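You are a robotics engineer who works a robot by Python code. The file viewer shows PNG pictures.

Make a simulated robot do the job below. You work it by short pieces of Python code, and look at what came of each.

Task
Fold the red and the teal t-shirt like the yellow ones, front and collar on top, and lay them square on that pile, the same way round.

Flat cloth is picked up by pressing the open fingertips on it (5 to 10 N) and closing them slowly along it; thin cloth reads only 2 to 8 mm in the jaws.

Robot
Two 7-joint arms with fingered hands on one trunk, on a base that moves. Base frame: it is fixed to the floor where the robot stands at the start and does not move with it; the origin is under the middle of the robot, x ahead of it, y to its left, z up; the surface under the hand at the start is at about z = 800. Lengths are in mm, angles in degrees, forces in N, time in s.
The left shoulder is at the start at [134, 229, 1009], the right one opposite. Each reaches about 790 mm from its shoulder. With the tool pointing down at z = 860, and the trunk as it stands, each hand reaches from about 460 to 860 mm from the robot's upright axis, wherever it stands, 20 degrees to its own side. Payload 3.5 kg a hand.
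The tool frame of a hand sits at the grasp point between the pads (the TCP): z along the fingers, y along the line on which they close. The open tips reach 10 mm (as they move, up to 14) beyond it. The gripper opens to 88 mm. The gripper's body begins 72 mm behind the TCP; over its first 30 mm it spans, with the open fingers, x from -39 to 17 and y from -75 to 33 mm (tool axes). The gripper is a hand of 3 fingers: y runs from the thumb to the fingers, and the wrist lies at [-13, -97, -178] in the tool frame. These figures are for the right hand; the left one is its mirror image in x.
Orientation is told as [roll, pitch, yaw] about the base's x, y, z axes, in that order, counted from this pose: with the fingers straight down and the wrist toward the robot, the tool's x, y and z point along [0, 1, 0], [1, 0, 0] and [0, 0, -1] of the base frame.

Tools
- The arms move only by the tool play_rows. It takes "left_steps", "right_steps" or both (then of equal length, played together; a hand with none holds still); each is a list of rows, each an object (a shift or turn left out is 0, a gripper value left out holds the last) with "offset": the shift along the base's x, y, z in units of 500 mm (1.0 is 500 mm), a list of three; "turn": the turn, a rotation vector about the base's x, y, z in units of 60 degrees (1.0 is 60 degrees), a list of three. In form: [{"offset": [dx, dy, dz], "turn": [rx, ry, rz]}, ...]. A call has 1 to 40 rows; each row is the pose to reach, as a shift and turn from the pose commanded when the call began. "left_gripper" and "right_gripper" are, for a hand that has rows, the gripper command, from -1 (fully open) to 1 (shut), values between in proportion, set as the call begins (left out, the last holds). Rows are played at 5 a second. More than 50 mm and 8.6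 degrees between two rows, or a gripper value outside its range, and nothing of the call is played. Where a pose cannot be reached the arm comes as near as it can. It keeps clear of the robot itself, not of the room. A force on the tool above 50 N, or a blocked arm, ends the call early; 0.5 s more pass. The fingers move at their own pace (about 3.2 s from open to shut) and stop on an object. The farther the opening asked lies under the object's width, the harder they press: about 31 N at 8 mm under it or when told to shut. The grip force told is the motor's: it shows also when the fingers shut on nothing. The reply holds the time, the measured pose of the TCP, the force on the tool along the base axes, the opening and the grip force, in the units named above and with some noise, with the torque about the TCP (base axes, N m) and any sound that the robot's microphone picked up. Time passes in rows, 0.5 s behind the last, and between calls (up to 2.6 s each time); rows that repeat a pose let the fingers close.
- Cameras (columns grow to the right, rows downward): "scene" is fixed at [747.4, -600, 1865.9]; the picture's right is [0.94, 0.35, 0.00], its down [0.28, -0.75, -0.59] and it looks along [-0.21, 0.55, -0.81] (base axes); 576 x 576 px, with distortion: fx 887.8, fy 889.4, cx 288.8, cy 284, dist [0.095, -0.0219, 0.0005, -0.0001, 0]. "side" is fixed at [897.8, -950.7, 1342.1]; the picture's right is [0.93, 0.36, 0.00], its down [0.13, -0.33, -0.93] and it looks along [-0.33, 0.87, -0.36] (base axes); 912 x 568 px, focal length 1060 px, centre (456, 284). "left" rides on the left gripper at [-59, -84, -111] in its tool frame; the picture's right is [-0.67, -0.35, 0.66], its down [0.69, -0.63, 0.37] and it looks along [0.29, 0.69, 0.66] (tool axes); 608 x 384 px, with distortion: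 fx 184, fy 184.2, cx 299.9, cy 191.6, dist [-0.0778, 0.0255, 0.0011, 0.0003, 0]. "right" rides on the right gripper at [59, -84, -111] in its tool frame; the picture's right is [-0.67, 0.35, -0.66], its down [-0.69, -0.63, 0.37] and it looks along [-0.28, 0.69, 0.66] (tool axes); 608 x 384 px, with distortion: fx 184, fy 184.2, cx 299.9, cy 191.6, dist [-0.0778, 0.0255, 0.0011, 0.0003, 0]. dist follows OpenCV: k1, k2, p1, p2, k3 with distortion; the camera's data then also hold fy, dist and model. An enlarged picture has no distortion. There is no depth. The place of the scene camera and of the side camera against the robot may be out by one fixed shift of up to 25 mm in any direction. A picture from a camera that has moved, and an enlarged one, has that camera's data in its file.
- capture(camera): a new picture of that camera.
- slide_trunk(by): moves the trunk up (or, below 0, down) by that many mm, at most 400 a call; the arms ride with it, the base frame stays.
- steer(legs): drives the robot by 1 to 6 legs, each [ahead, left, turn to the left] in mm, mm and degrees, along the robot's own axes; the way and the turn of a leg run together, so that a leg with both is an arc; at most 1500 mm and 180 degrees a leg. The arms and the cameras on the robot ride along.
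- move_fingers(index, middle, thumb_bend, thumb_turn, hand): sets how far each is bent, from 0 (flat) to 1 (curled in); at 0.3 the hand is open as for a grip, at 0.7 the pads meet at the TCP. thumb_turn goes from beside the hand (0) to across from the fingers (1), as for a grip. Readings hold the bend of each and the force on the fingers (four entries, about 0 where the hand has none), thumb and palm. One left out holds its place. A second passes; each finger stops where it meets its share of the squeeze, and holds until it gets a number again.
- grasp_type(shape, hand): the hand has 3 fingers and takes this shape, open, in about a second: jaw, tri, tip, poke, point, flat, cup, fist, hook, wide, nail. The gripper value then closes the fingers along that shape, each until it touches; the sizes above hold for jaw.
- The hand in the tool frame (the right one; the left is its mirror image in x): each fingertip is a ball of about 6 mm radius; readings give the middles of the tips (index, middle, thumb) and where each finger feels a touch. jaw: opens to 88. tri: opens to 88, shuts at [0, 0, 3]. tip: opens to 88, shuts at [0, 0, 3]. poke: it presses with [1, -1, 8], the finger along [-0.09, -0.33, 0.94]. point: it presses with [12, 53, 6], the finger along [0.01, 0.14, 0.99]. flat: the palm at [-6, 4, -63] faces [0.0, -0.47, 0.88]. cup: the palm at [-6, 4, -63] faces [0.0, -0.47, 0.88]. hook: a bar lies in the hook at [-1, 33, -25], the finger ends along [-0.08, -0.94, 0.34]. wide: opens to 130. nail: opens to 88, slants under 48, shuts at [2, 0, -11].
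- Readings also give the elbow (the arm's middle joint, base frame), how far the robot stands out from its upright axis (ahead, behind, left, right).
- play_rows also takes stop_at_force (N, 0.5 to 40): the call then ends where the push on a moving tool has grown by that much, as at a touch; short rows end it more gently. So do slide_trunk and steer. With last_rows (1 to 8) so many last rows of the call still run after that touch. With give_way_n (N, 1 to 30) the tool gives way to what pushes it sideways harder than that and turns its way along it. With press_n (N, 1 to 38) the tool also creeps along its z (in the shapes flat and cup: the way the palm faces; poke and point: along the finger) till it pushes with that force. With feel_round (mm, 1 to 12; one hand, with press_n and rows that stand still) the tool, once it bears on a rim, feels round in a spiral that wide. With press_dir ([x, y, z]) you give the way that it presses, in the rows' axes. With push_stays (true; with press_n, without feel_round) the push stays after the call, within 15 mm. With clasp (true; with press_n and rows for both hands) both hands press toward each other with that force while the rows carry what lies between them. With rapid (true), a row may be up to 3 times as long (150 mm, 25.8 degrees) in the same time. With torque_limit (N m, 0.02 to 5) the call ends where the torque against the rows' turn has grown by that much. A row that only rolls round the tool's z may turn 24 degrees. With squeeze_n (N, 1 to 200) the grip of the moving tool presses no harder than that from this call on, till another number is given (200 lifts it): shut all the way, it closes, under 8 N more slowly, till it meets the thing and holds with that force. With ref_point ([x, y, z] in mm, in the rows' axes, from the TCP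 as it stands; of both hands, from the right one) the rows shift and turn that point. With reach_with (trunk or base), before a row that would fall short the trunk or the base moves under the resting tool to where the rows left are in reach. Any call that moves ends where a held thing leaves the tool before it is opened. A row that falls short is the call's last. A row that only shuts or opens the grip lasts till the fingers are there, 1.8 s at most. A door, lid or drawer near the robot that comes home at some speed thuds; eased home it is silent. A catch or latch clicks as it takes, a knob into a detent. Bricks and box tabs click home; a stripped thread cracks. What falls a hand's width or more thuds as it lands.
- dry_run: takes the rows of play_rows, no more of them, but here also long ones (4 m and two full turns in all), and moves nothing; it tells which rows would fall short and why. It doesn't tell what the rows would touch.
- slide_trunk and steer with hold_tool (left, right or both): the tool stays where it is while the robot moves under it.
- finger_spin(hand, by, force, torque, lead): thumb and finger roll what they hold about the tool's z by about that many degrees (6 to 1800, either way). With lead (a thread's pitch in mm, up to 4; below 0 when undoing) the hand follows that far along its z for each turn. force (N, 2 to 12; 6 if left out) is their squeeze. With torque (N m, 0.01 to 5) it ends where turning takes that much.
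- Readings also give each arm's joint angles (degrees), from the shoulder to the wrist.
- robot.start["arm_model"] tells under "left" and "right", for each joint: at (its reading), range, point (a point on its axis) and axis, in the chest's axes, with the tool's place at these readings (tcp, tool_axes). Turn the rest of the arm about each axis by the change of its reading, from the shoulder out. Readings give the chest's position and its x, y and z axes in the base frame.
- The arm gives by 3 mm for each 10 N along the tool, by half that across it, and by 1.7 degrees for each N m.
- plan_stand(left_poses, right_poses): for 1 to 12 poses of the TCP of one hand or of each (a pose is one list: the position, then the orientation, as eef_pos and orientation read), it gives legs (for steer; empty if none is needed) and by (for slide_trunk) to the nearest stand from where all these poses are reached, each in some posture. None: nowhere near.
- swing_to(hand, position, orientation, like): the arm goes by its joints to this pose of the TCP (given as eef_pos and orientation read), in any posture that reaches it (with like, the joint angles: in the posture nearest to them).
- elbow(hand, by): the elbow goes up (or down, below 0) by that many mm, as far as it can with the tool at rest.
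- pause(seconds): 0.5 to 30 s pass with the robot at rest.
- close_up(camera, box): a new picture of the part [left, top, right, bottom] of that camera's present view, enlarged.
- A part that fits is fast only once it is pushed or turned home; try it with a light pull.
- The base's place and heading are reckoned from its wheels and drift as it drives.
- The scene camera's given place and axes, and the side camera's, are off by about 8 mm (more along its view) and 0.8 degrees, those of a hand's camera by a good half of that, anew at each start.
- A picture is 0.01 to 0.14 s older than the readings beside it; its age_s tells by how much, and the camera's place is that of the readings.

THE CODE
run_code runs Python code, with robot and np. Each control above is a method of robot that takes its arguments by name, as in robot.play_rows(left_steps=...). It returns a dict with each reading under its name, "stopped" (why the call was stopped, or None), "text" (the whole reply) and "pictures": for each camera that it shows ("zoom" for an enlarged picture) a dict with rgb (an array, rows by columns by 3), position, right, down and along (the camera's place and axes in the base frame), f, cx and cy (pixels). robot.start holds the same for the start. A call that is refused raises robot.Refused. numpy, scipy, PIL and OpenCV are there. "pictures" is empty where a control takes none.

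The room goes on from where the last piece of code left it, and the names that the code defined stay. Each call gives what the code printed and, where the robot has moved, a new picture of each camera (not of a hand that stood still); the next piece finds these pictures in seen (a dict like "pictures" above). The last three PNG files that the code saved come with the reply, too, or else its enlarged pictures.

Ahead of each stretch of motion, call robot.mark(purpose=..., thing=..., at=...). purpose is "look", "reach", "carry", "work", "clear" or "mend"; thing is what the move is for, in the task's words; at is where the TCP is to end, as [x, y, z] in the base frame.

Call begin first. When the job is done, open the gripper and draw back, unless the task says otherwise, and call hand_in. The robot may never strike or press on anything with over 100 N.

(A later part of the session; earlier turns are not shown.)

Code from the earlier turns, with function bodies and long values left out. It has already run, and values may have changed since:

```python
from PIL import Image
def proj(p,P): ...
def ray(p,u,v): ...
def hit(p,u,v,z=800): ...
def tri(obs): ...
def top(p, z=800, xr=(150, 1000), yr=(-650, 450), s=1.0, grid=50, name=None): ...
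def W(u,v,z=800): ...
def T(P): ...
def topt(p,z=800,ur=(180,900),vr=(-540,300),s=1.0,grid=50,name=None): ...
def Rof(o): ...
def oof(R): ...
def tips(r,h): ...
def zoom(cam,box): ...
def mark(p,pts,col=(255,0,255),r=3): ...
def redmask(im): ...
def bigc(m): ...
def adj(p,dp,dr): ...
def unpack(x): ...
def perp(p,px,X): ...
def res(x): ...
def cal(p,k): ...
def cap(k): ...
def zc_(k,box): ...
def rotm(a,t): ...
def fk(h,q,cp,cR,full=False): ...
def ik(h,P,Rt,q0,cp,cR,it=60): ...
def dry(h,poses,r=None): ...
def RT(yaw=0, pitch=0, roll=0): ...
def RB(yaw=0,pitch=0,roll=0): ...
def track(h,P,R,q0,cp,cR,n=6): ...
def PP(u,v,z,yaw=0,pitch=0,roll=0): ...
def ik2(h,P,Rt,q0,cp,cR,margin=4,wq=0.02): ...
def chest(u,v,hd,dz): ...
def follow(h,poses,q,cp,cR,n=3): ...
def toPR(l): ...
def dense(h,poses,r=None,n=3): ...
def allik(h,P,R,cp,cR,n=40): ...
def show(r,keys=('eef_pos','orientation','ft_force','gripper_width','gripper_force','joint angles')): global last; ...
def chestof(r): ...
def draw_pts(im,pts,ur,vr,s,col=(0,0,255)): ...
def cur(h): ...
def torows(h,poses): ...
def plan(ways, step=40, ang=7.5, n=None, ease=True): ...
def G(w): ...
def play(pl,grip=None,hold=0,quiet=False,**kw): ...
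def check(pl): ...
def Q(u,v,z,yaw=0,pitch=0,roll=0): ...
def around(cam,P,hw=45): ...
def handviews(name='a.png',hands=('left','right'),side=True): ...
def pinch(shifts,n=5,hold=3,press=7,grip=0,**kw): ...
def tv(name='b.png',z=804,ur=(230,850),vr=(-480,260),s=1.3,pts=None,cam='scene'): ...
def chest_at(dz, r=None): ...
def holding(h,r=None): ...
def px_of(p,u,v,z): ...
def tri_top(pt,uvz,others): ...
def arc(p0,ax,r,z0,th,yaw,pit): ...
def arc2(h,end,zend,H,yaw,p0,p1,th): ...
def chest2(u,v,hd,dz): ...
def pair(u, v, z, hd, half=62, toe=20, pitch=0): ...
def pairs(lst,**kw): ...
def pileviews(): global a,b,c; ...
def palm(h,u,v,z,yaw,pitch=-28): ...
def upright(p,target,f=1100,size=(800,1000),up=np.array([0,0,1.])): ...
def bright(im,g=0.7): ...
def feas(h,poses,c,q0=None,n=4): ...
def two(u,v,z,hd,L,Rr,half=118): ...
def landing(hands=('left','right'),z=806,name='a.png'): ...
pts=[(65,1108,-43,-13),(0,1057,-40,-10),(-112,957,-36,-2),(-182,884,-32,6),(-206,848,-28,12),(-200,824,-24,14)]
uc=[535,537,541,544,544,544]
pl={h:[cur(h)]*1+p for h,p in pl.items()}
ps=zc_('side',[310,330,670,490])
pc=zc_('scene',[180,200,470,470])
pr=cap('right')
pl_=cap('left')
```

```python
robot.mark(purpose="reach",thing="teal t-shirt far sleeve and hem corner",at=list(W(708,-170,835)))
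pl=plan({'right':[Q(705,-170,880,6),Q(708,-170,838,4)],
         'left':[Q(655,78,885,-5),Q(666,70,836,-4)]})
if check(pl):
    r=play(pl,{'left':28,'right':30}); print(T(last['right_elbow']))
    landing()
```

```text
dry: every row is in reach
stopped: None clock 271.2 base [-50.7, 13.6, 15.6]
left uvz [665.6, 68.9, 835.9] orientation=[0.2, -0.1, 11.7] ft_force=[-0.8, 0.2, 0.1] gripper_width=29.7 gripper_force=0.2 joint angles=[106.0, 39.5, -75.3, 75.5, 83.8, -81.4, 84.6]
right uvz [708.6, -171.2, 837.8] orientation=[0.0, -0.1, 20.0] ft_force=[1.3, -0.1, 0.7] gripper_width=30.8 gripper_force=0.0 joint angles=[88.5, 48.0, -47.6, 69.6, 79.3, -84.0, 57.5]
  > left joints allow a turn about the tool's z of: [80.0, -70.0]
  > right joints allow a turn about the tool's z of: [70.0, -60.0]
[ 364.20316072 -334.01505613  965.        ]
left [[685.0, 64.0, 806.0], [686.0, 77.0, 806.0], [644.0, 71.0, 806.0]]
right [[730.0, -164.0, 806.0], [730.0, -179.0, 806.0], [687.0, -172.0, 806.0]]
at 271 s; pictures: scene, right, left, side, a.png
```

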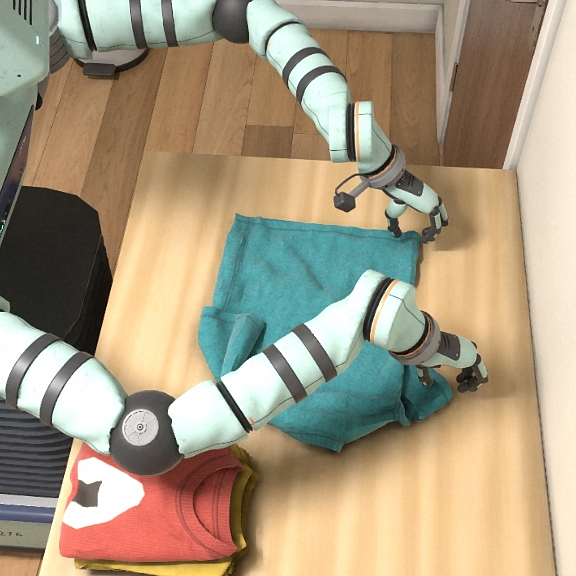

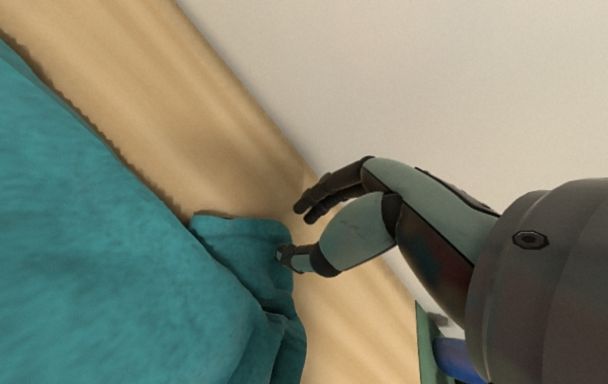

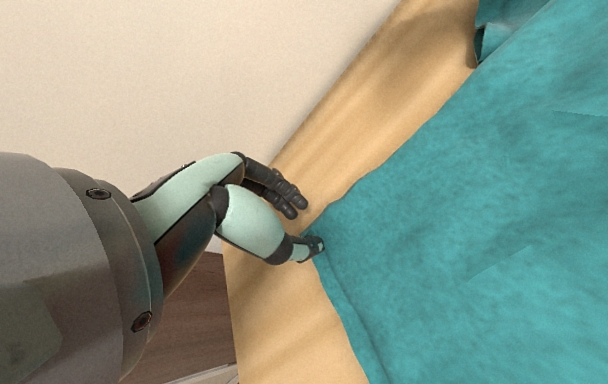

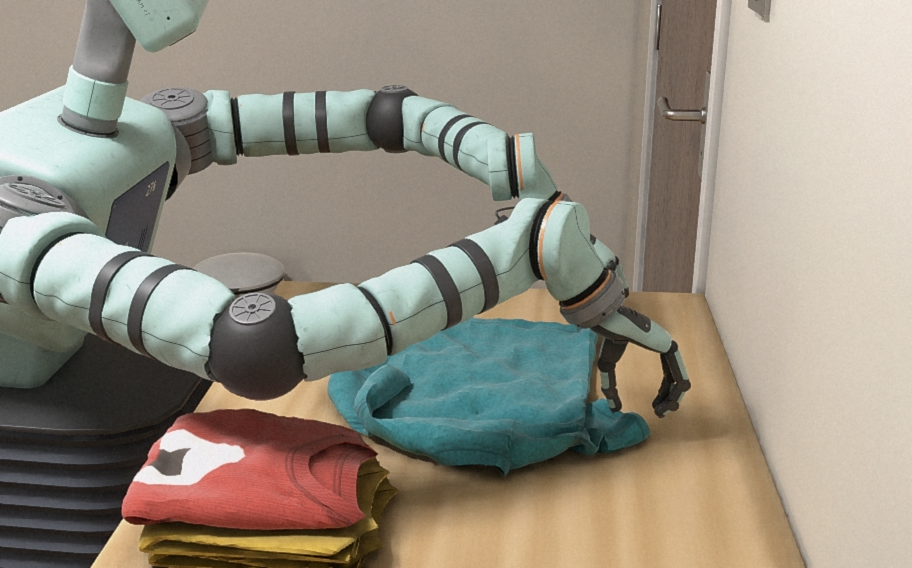

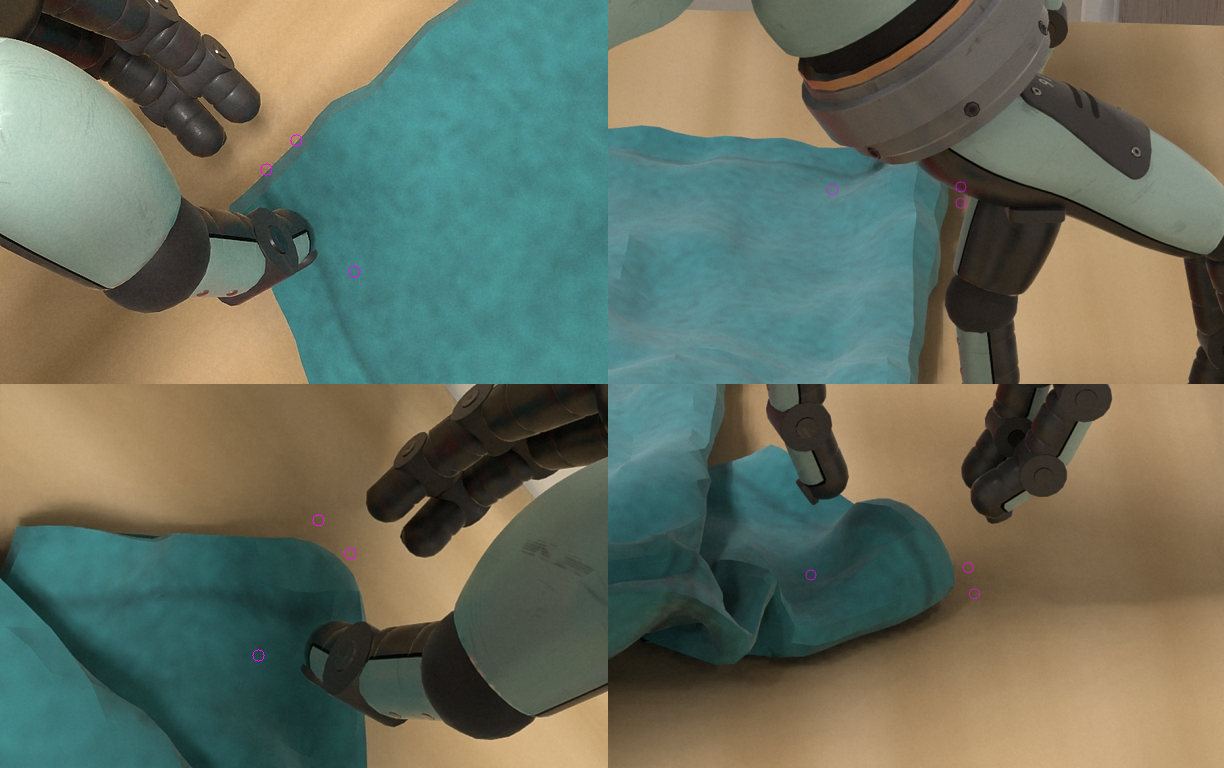

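```python
pl=plan({'right':[Q(707,-174,815,4)],'left':[Q(667,68,815,-4)]},step=12)
r=play(pl)
r=play({h:[cur(h)]*5 for h in('left','right')},press_n=7)
yl=cur('left')[1][:,1]; yr=cur('right')[1][:,1]
r=pinch({'left':-yl*11,'right':-yr*11})
print(holding('left'),holding('right'))
handviews()
```

```text
stopped: None clock 272.1 base [-50.7, 13.6, 15.6]
left uvz [667.5, 67.8, 815.5] orientation=[-0.2, -0.1, 11.7] ft_force=[-0.7, 0.1, -0.5] gripper_width=29.7 gripper_force=0.1 joint angles=[103.9, 38.6, -75.6, 74.8, 81.2, -79.0, 84.5]
right uvz [706.4, -173.9, 815.3] orientation=[0.0, 0.0, 19.4] ft_force=[1.8, -0.5, 1.3] gripper_width=30.8 gripper_force=0.0 joint angles=[86.1, 47.9, -48.0, 70.4, 77.1, -81.9, 58.0]
  > left joints allow a turn about the tool's z of: [80.0, -70.0]
  > right joints allow a turn about the tool's z of: [70.0, -60.0]
stopped: None clock 273.6 base [-50.7, 13.6, 15.6]
left uvz [666.7, 67.8, 811.3] orientation=[-0.4, 0.1, 11.7] ft_force=[-1.0, -0.6, 8.8] gripper_width=27.7 gripper_force=0.2 joint angles=[103.3, 38.2, -75.6, 74.0, 80.9, -78.4, 84.0]
right uvz [705.9, -173.9, 810.5] orientation=[0.0, 0.1, 19.5] ft_force=[0.4, 0.7, 5.1] gripper_width=31.1 gripper_force=0.0 joint angles=[85.7, 47.3, -48.1, 69.5, 76.6, -81.0, 57.3]
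  > left joints allow a turn about the tool's z of: [80.0, -70.0]
  > right joints allow a turn about the tool's z of: [70.0, -60.0]
stopped: None clock 275.7 base [-50.7, 13.6, 15.6]
left uvz [655.3, 68.5, 811.2] orientation=[-0.4, -0.2, 11.8] ft_force=[0.0, -0.4, 6.1] gripper_width=0.0 gripper_force=30.9 joint angles=[103.1, 39.7, -75.9, 78.0, 80.4, -79.6, 87.0]
right uvz [694.8, -174.1, 810.5] orientation=[0.1, 0.0, 19.5] ft_force=[-0.3, -0.3, 7.1] gripper_width=0.0 gripper_force=31.1 joint angles=[84.4, 49.1, -48.0, 73.7, 76.7, -82.0, 59.8]
  > left joints allow a turn about the tool's z of: [90.0, -70.0]
  > right joints allow a turn about the tool's z of: [80.0, -60.0]
left [0.0, 0.1, 0.1, 0.1, 0.0, 0.0] [[-6.0, 2.5, 3.5], [9.2, 0.6, 3.2], [0.5, -6.8, 1.9]]
right [0.0, 0.1, 0.0, 0.1, 0.0, 0.0] [[5.1, 0.8, 2.7], [-10.0, -1.3, 3.3], [0.0, -9.3, 2.3]]
8.3 9.1
at 276 s; pictures: scene, right, left, side, a.png
```

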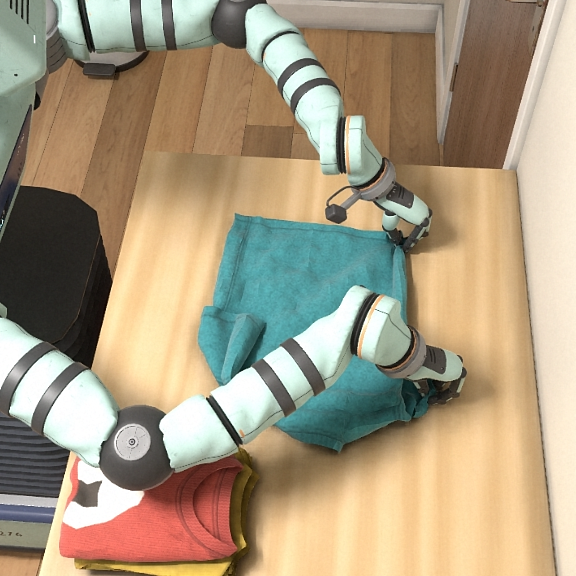

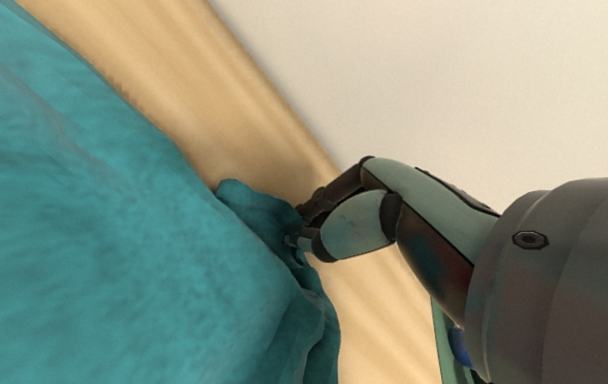

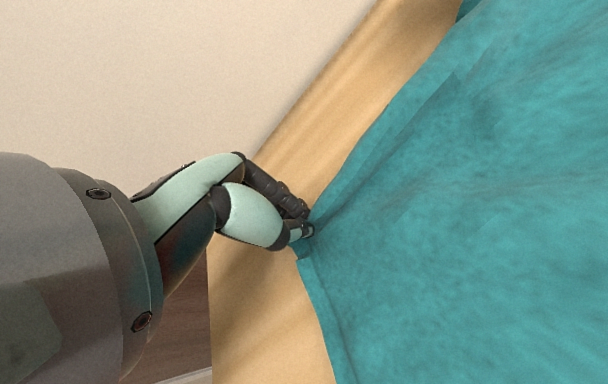

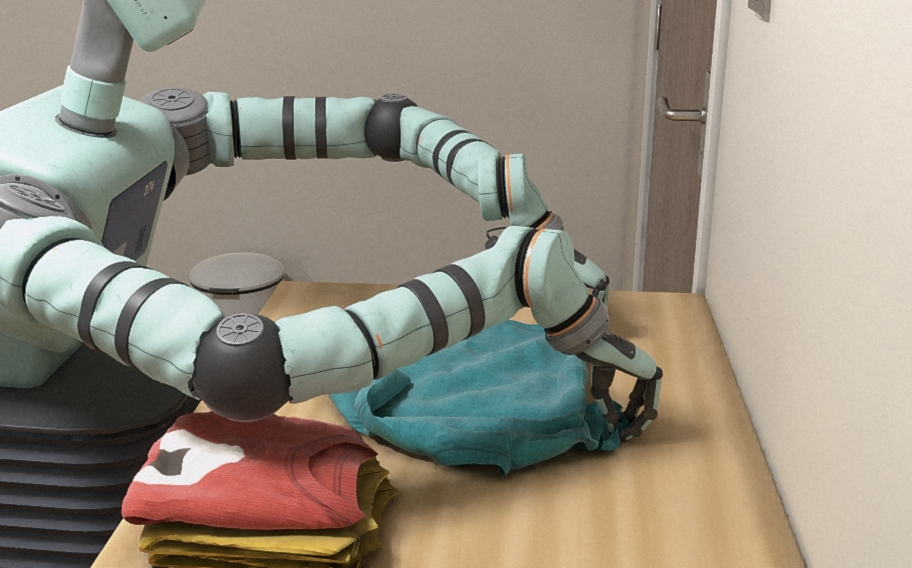

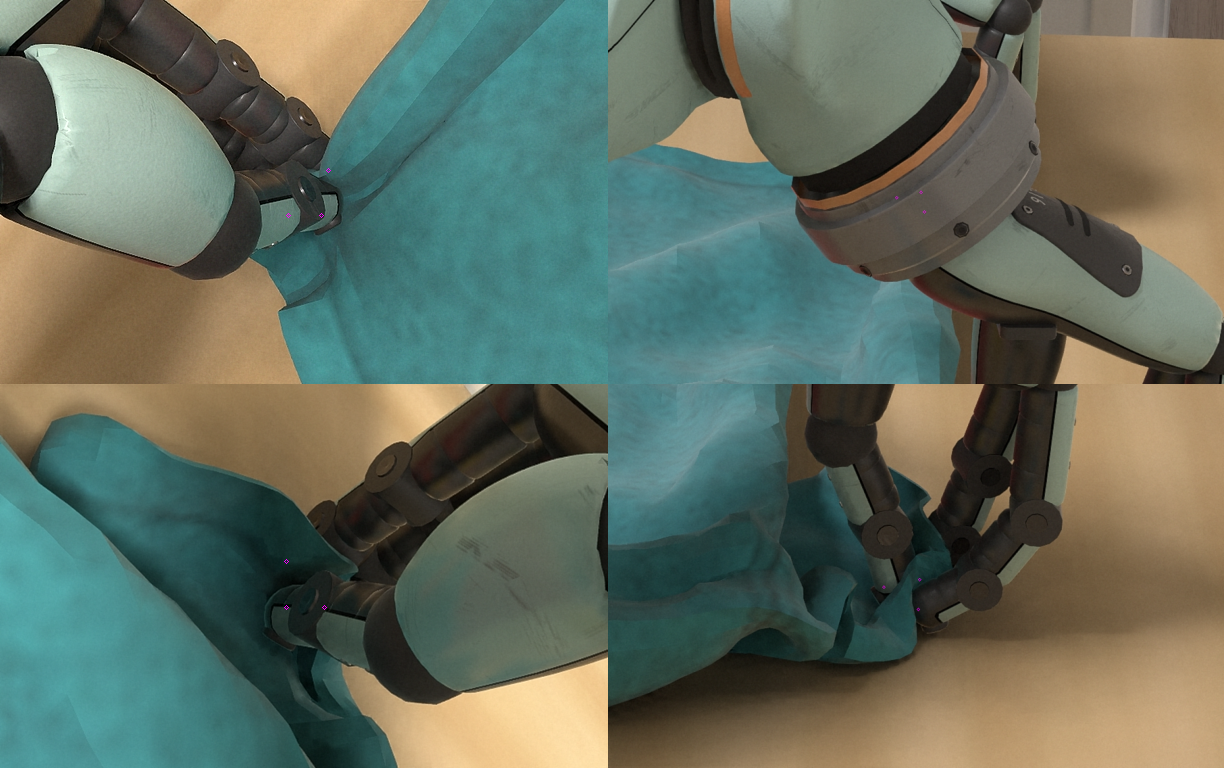

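```python
robot.mark(purpose="work",thing="teal t-shirt far side fold",at=list(W(520,-165,835)))
th=[25,55,90,120,145]
wr=arc2('right',(520,-164),835,88,4,0,-12,th); wl=arc2('left',(597,71),826,38,-4,0,-22,th)
print([T(p[0]).round().tolist() for p in wr],[T(p[0]).round().tolist() for p in wl])
pl=plan({'right':wr,'left':wl},step=24)
if check(pl):
    r=play(pl); print(holding('left'),holding('right'),T(last['right_elbow']))
    Image.fromarray(zc_('side',[310,280,720,500])['rgb']).save('a.png'); tv(ur=(330,760),vr=(-300,160),s=2)
```

```text
[[687.0, -174.0, 851.0], [658.0, -172.0, 890.0], [607.0, -169.0, 911.0], [564.0, -167.0, 903.0], [536.0, -165.0, 881.0]] [[653.0, 69.0, 829.0], [643.0, 69.0, 847.0], [626.0, 70.0, 857.0], [612.0, 70.0, 854.0], [602.0, 71.0, 845.0]]
dry: every row is in reach
stopped: None clock 278.7 base [-50.7, 13.6, 15.6]
left uvz [602.5, 70.8, 841.9] orientation=[0.1, -17.7, 11.8] ft_force=[0.5, 0.1, 0.3] gripper_width=0.0 gripper_force=30.9 joint angles=[101.5, 48.8, -77.3, 107.1, 61.2, -90.2, 113.5]
right uvz [535.6, -165.7, 876.7] orientation=[-0.4, -9.6, 19.6] ft_force=[-0.6, 0.0, -0.6] gripper_width=0.0 gripper_force=31.6 joint angles=[77.7, 72.2, -44.4, 125.8, 79.6, -97.3, 95.6]
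  > left joints allow a turn about the tool's z of: [300.0, -40.0]
  > right joints allow a turn about the tool's z of: [50.0, -140.0]
4.7 8.3 [ 285.67279378 -439.70791998  987.        ]
at 280 s; pictures: scene, right, left, side, a.png, b.png
```

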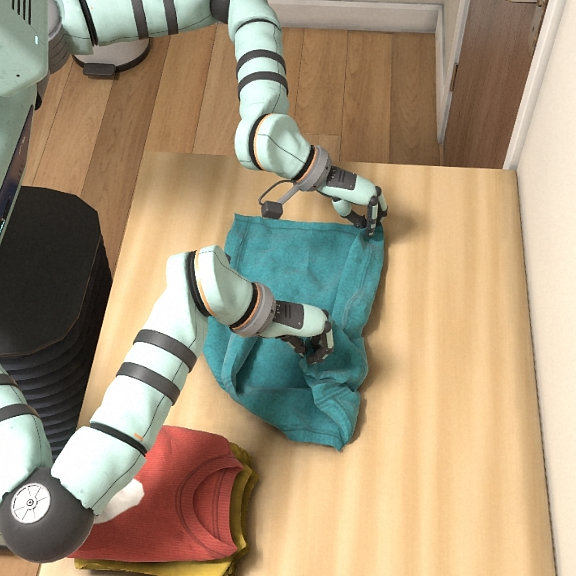

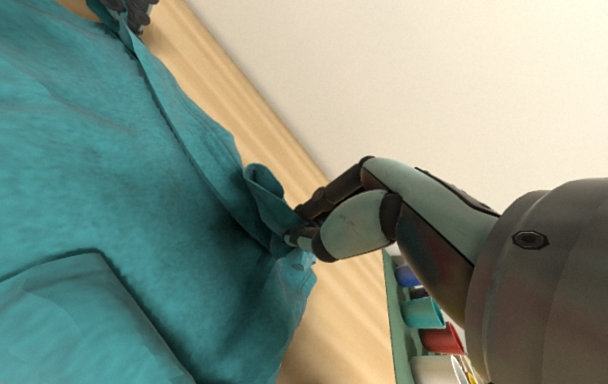

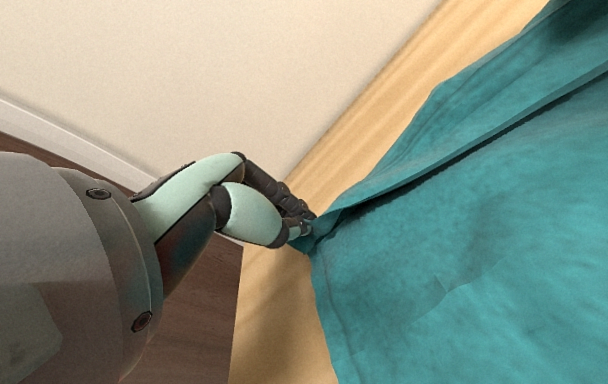

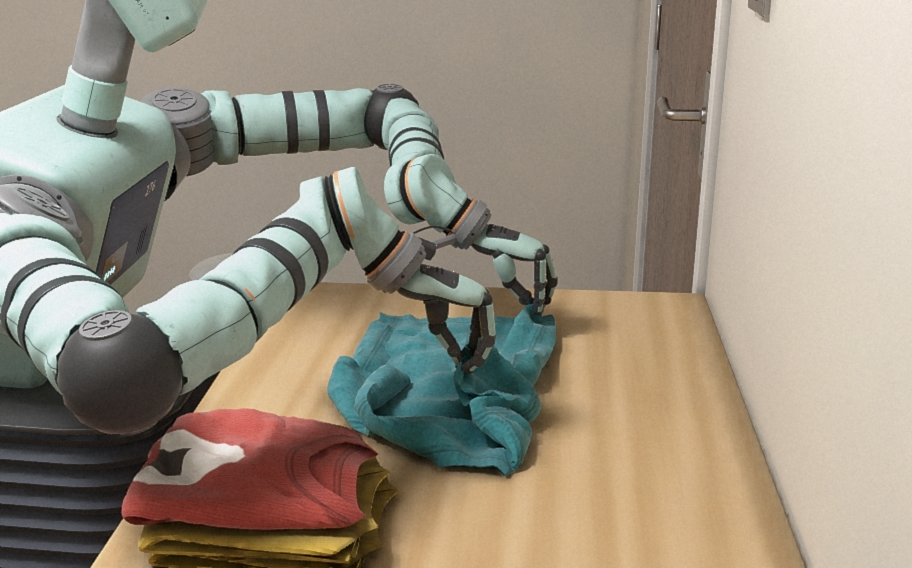

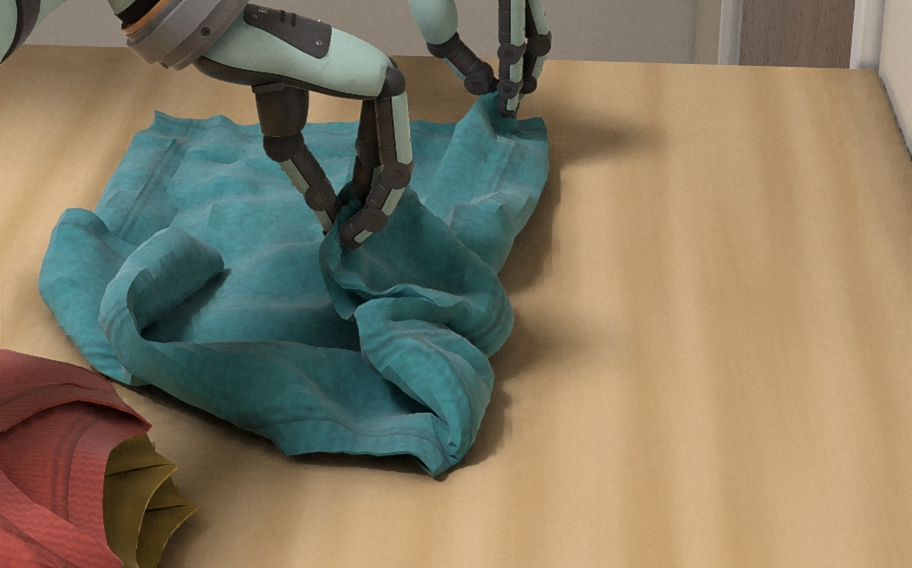

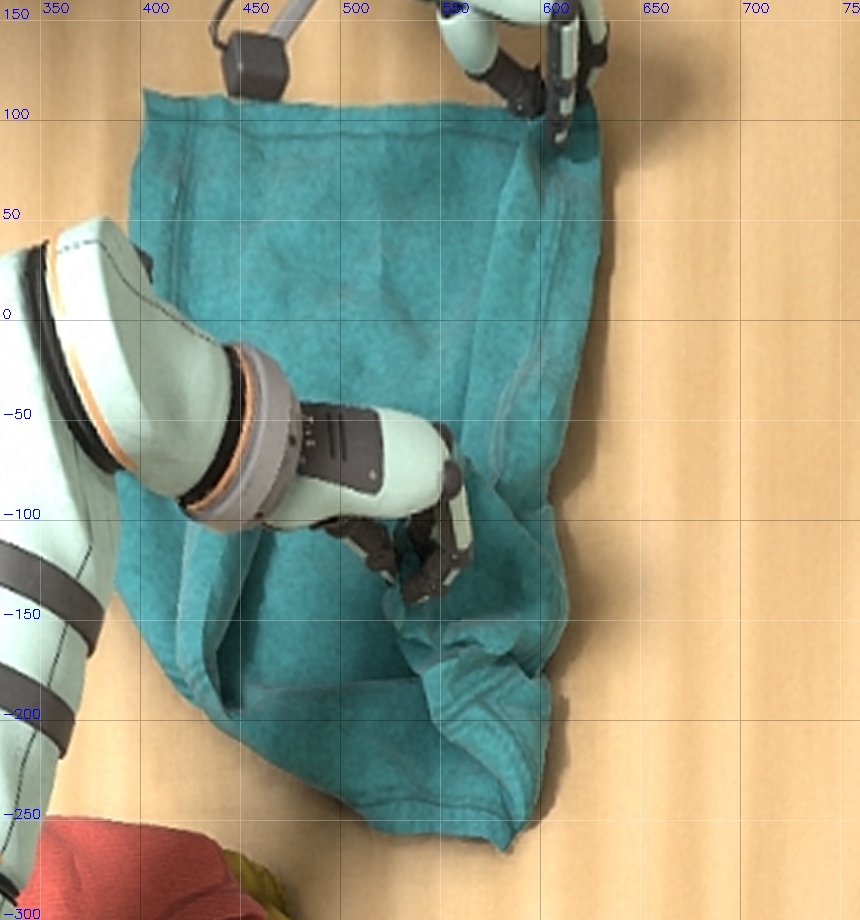

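```python
pl=plan({'right':[Q(533,-166,838,4,-15)],'left':[Q(592,71,825,-4,-22)]},step=14)
r=play(pl); print(holding('left'),holding('right'),T(last['right_elbow']))
robot.mark(purpose="clear",thing="teal t-shirt",at=list(W(500,-190,940)))
pl=plan({'right':[Q(526,-166,837,4,-15),Q(500,-166,836,4,-13),Q(492,-168,860,4,-8),Q(492,-175,935,10,6)],
         'left':[Q(585,71,823,-4,-22),Q(555,72,822,-4,-18),Q(540,74,848,-4,-10),Q(470,90,925,-4,6)]},step=18)
pl={h:[cur(h)]*1+p for h,p in pl.items()}
if check(pl):
    r=play(pl,{'left':26,'right':26}); print(T(last['right_elbow']))
    Image.fromarray(zc_('side',[310,280,720,500])['rgb']).save('a.png'); tv(ur=(330,760),vr=(-300,160),s=2)
```

```text
stopped: None clock 284.2 base [-50.7, 13.6, 15.6]
left uvz [592.0, 71.3, 824.3] orientation=[0.2, -21.6, 11.6] ft_force=[0.9, -0.2, -0.3] gripper_width=0.0 gripper_force=31.0 joint angles=[99.3, 48.8, -79.8, 111.0, 54.1, -92.4, 119.5]
right uvz [532.9, -165.5, 838.3] orientation=[0.2, -14.8, 19.8] ft_force=[0.8, -0.2, 0.2] gripper_width=0.0 gripper_force=31.0 joint angles=[69.0, 71.7, -44.8, 129.7, 64.0, -91.3, 97.3]
  > left joints allow a turn about the tool's z of: [60.0, -40.0]
  > right joints allow a turn about the tool's z of: [40.0, -300.0]
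4.2 8.2 [ 272.10657967 -447.32092428  958.        ]
dry: every row is in reach
stopped: None clock 287.5 base [-50.7, 13.6, 15.6]
left uvz [470.1, 89.6, 925.1] orientation=[-0.1, 6.0, 11.6] ft_force=[0.1, -0.7, 0.5] gripper_width=27.4 gripper_force=0.1 joint angles=[118.0, 58.8, -73.1, 119.7, 111.0, -104.7, 117.5]
right uvz [492.2, -175.1, 935.2] orientation=[0.0, 5.8, 26.0] ft_force=[0.1, -1.3, -1.4] gripper_width=28.3 gripper_force=0.0 joint angles=[89.8, 77.1, -43.2, 120.5, 112.9, -106.5, 87.5]
  > left joints allow a turn about the tool's z of: [120.0, -80.0]
  > right joints allow a turn about the tool's z of: [100.0, -90.0]
[ 281.01022546 -441.51359343 1039.        ]
at 287 s; pictures: scene, right, left, side, a.png, b.png
```

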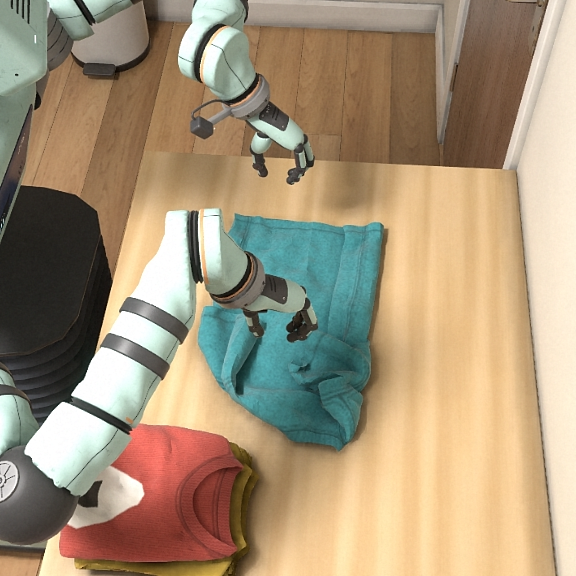

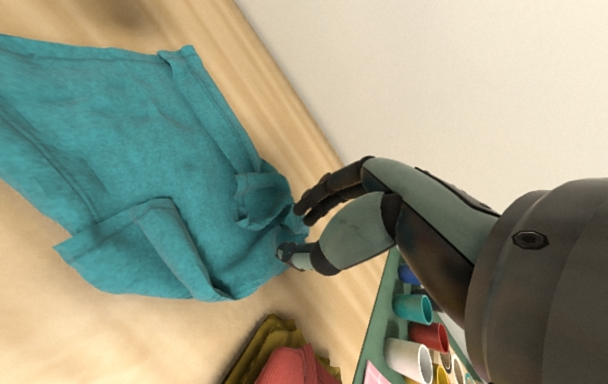

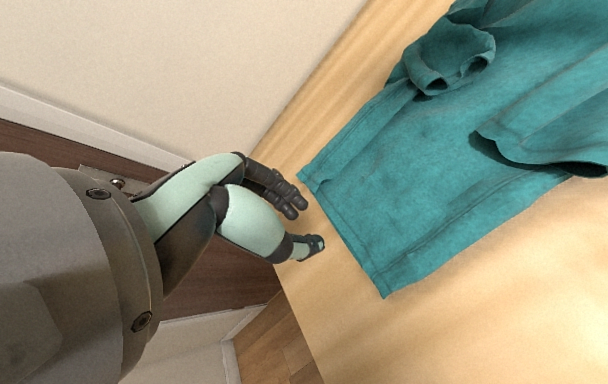

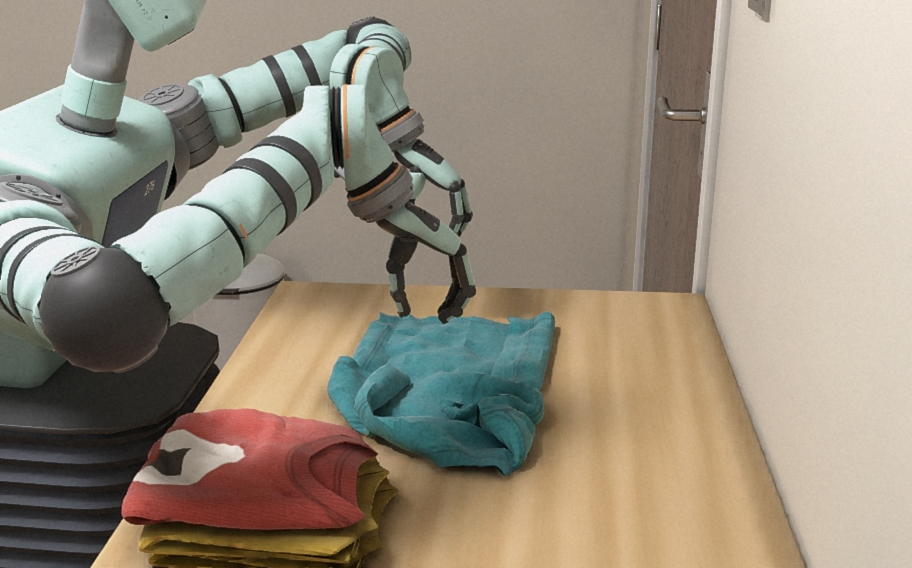

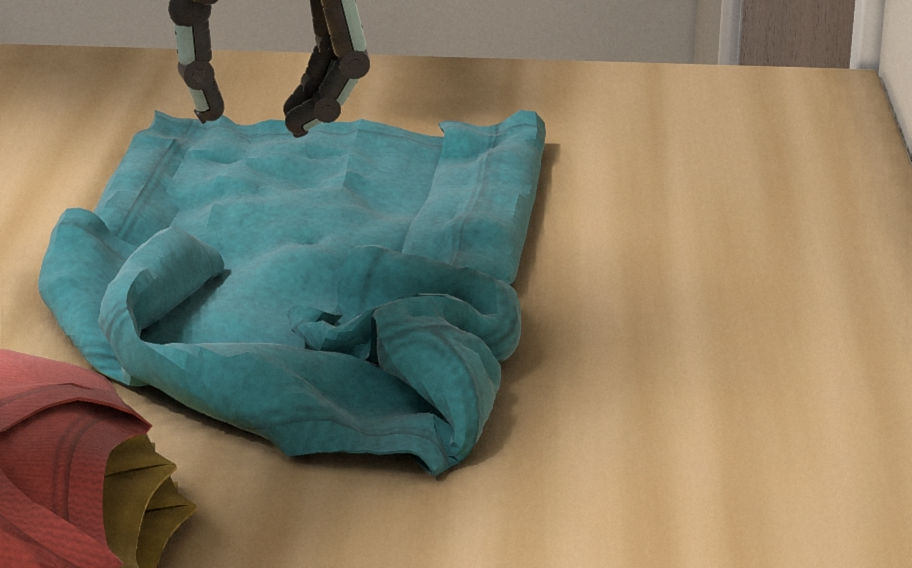

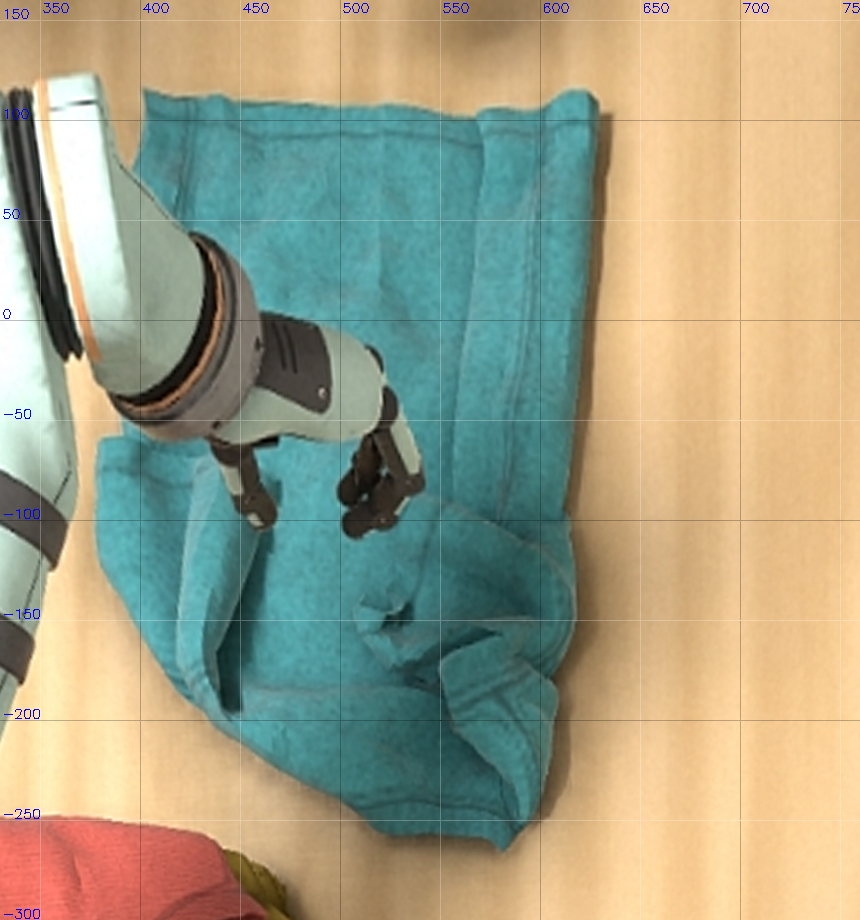

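```python
pr=zc_('right',[30,160,290,325]); pl_=zc_('left',[420,60,608,200]); ps=zc_('side',[315,340,455,450]); pc=zc_('scene',[185,290,305,430])
Image.fromarray(np.vstack([bright(pr['rgb']),bright(pl_['rgb'])])).save('a.png')
Image.fromarray(bright(ps['rgb'])).save('b.png'); Image.fromarray(bright(pc['rgb'])).save('c.png')
print(pr['rgb'].shape,pl_['rgb'].shape,ps['rgb'].shape,pc['rgb'].shape)
```

```text
(384, 608, 3) (384, 608, 3) (568, 912, 3) (576, 576, 3)
at 287 s; pictures: a.png, b.png, c.png
```

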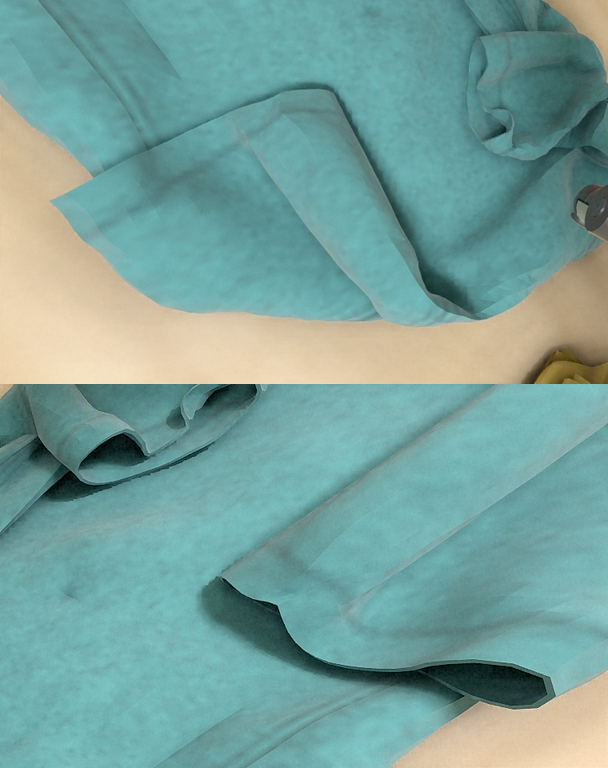

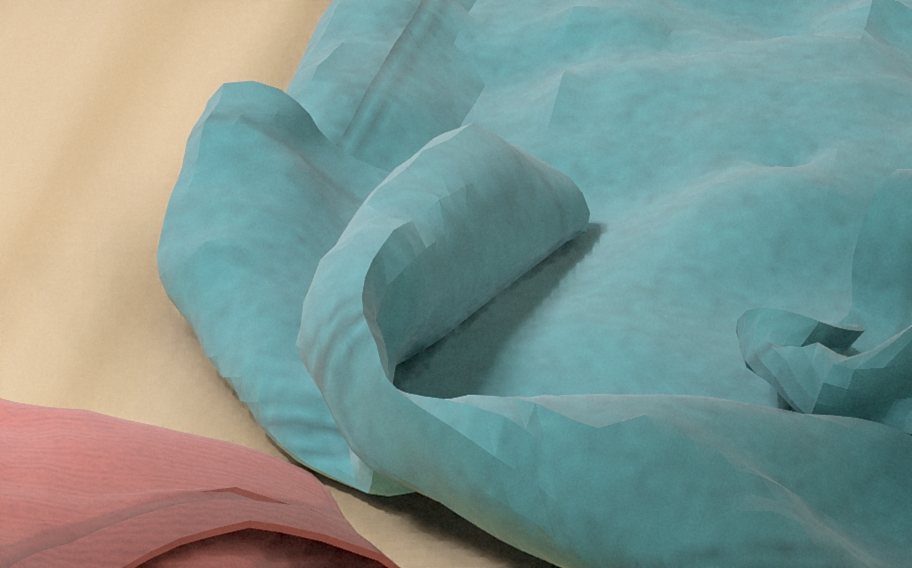

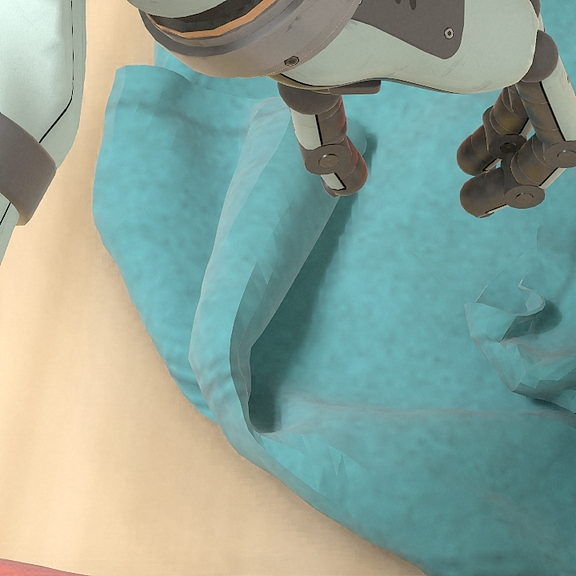

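```python
def tt(obs):
    X,e=tri(obs); return T(X).round().tolist(),e
print('ridge',tt([(pr,243,124),(pl_,342,228),(ps,462,128),(pc,257,103)]))
print('tip',tt([(pr,333,93),(pl_,220,193),(ps,590,222)]))
print('corner',tt([(pr,50,201),(pl_,552,313),(pc,118,68)]))
print('ridge root',tt([(pr,385,312),(ps,300,340),(pc,191,355)]))
L=cap('left'); S=cap('scene'); Sd=cap('side')
print('hem',tt([(L,385,298),(S,236,214),(Sd,382,313)]))
Image.fromarray(np.hstack([topt(L,z=808,ur=(360,520),vr=(-80,130),s=3.5),topt(cap('right'),z=808,ur=(360,520),vr=(-80,130),s=3.5)])).save('a.png')
```

```text
ridge ([432.0, -83.0, 826.0], [4.0, 3.9, 8.6, 2.5])
tip ([466.0, -87.0, 810.0], [2.5, 1.3, 2.2])
corner ([381.0, -77.0, 830.0], [3.8, 1.0, 2.9])
ridge root ([421.0, -182.0, 827.0], [3.2, 2.0, 2.1])
hem ([405.0, 108.0, 811.0], [1.7, 0.7, 1.2])
at 287 s; pictures: a.png
```

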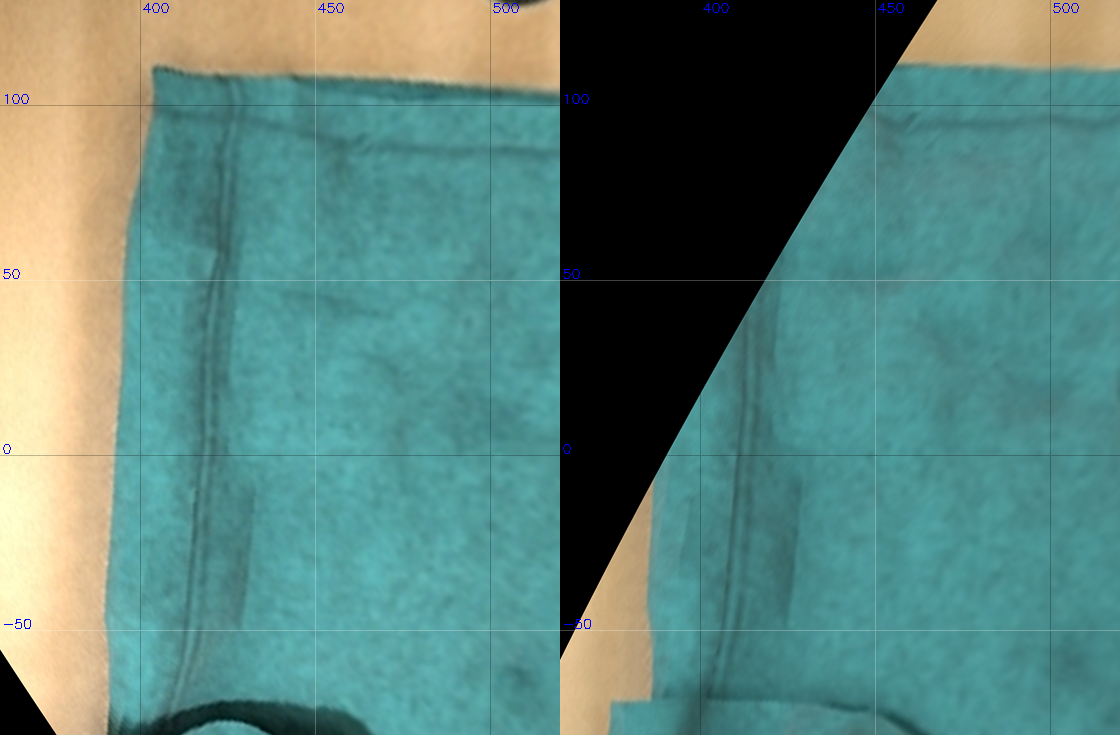

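```python
qR=last['right_joint angles']; qL=last['left_joint angles']
def elb(h,q,c): return T(fk(h,np.array(q,float),*c,True)[3][3]).round().tolist()
for dz in (10,70,110):
  c=chest2(-45,27,0,dz); print('dz',dz)
  way=[Q(436,-108,820,-2,5),Q(445,-130,900,-12,10),Q(548,-140,845,-35,20),Q(590,-130,845,-35,20),Q(600,0,950,40,0),Q(603,88,812,86,0),Q(595,-70,950,86,0),Q(585,-205,850,86,20)]
  for x in feas('right',way,c,qR): print('  R',x,elb('right',x[1],c))
  way=[Q(418,85,812,-4,0),Q(470,85,860,-4,10),Q(505,82,825,-4,22),Q(545,82,825,-4,22),Q(492,92,812,-94,0),Q(483,-70,950,-94,0),Q(473,-200,850,-94,-20)]
  for x in feas('left',way,c,qL): print('  L',x,elb('left',x[1],c))
```

```text
dz 10
  R (0, [86, 64, -59, 135, 96, -116, 127]) [321.0, -402.0, 981.0]
  R (0, [101, 70, -59, 128, 119, -121, 132]) [314.0, -406.0, 1051.0]
  R (0, [98, 58, -64, 97, 116, -120, 134]) [350.0, -363.0, 1015.0]
  R (0, [99, 52, -63, 84, 112, -119, 127]) [365.0, -335.0, 1010.0]
  R (0, [99, 39, -41, 83, 100, -100, 49]) [385.0, -277.0, 998.0]
  R (0, [93, 17, -36, 51, 106, -94, -16]) [383.0, -179.0, 933.0]
  R (0, [97, 41, -32, 65, 133, -116, -3]) [381.0, -293.0, 995.0]
  R (0, [86, 51, -37, 72, 129, -124, -7]) [352.0, -353.0, 961.0]
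  L (0, [106, 53, -81, 135, 88, -108, 138]) [366.0, 383.0, 1036.0]
  L (0, [109, 55, -74, 117, 104, -103, 116]) [361.0, 388.0, 1056.0]
  L (0, [105, 48, -73, 99, 111, -102, 102]) [375.0, 361.0, 1027.0]
  L (0, [104, 45, -72, 88, 110, -101, 94]) [380.0, 348.0, 1018.0]
  L (0, [78, 49, -43, 98, 123, -91, -9]) [341.0, 408.0, 919.0]
  L (0, [106, 29, -49, 80, 126, -95, 8]) [393.0, 268.0, 1015.0]
  L (0, [91, 10, -47, 71, 104, -66, -11]) [371.0, 198.0, 910.0]
dz 70
  R (0, [70, 57, -60, 127, 79, -109, 118]) [285.0, -397.0, 994.0]
  R (0, [84, 63, -58, 124, 103, -117, 127]) [295.0, -401.0, 1065.0]
  R (0, [84, 50, -61, 88, 102, -114, 126]) [327.0, -348.0, 1035.0]
  R (0, [86, 43, -60, 74, 99, -112, 118]) [342.0, -314.0, 1030.0]
  R (0, [89, 36, -45, 77, 92, -89, 40]) [354.0, -278.0, 1039.0]
  R (0, [92, 6, -36, 21, 105, -83, -40]) [347.0, -126.0, 1013.0]
  R (0, [88, 35, -34, 57, 125, -108, -16]) [354.0, -277.0, 1036.0]
  R (0, [78, 44, -39, 61, 118, -114, -21]) [328.0, -334.0, 1004.0]
  L (0, [92, 48, -86, 127, 72, -100, 132]) [339.0, 381.0, 1056.0]
  L (0, [98, 50, -79, 111, 91, -93, 111]) [339.0, 381.0, 1092.0]
  L (0, [95, 42, -78, 91, 101, -92, 94]) [352.0, 348.0, 1064.0]
  L (0, [95, 38, -76, 78, 102, -91, 85]) [356.0, 328.0, 1058.0]
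  L (0, [72, 44, -51, 87, 119, -82, -23]) [314.0, 394.0, 972.0]
  L (0, [97, 26, -55, 75, 122, -86, -3]) [364.0, 266.0, 1060.0]
  L (0, [83, 5, -51, 58, 109, -60, -29]) [332.0, 185.0, 961.0]
dz 110
  R (0, [63, 53, -63, 119, 69, -101, 112]) [262.0, -390.0, 1016.0]
  R (0, [75, 59, -60, 119, 93, -112, 122]) [275.0, -398.0, 1081.0]
  R (0, [76, 44, -61, 80, 94, -108, 119]) [308.0, -334.0, 1049.0]
  R (0, [80, 36, -60, 64, 91, -104, 110]) [325.0, -290.0, 1052.0]
  R (0, [83, 32, -49, 71, 88, -80, 33]) [334.0, -267.0, 1065.0]
  R (17, [89, 2, -46, 11, 113, -73, -53]) [320.0, -109.0, 1055.0]
  R (21, [99, 17, -17, 6, 107, -110, -44]) [344.0, -176.0, 1138.0]
  R (21, [90, 22, -16, 6, 85, -108, -54]) [344.0, -216.0, 1098.0]
  L (0, [85, 45, -90, 119, 63, -93, 128]) [318.0, 379.0, 1080.0]
  L (0, [91, 45, -83, 105, 84, -86, 107]) [325.0, 369.0, 1112.0]
  L (0, [89, 37, -81, 82, 97, -84, 88]) [335.0, 333.0, 1089.0]
  L (0, [89, 32, -79, 69, 98, -83, 78]) [339.0, 309.0, 1082.0]
  L (0, [68, 39, -55, 78, 118, -77, -32]) [297.0, 377.0, 1004.0]
  L (0, [91, 23, -59, 69, 121, -81, -12]) [343.0, 261.0, 1088.0]
  L (0, [80, -1, -51, 43, 115, -59, -43]) [303.0, 161.0, 1006.0]
at 287 s; pictures: none, as the robot has not moved
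```

```python
robot.mark(purpose="reach",thing="teal t-shirt near sleeve and hem corner",at=list(W(436,-108,845)))
pl=plan({'right':[Q(445,-118,885,0,5),Q(436,-108,850,-2,4)],
         'left':[Q(425,85,875,-4,2),Q(418,83,834,-4,0)]})
if check(pl):
    r=play(pl,{'left':28,'right':37}); print(T(last['right_elbow']))
    landing(z=812)
```

```text
dry: every row is in reach
stopped: None clock 288.7 base [-50.7, 13.6, 15.6]
left uvz [417.5, 83.2, 833.9] orientation=[0.0, -0.4, 11.6] ft_force=[-0.6, 0.3, -0.6] gripper_width=28.8 gripper_force=0.1 joint angles=[111.9, 54.3, -83.0, 136.6, 91.4, -106.8, 140.4]
right uvz [436.1, -107.8, 849.5] orientation=[-0.1, 4.2, 13.7] ft_force=[-0.1, -1.9, 0.5] gripper_width=36.7 gripper_force=0.1 joint angles=[93.8, 66.7, -61.4, 136.5, 100.8, -115.0, 129.2]
  > left joints allow a turn about the tool's z of: [160.0, -60.0]
  > right joints allow a turn about the tool's z of: [30.0, -140.0]
[ 323.15039971 -402.45971124 1022.        ]
left [[437.0, 77.0, 812.0], [438.0, 91.0, 812.0], [397.0, 85.0, 812.0]]
right [[460.0, -104.0, 812.0], [460.0, -118.0, 812.0], [411.0, -107.0, 812.0]]
at 289 s; pictures: scene, right, left, side, a.png
```

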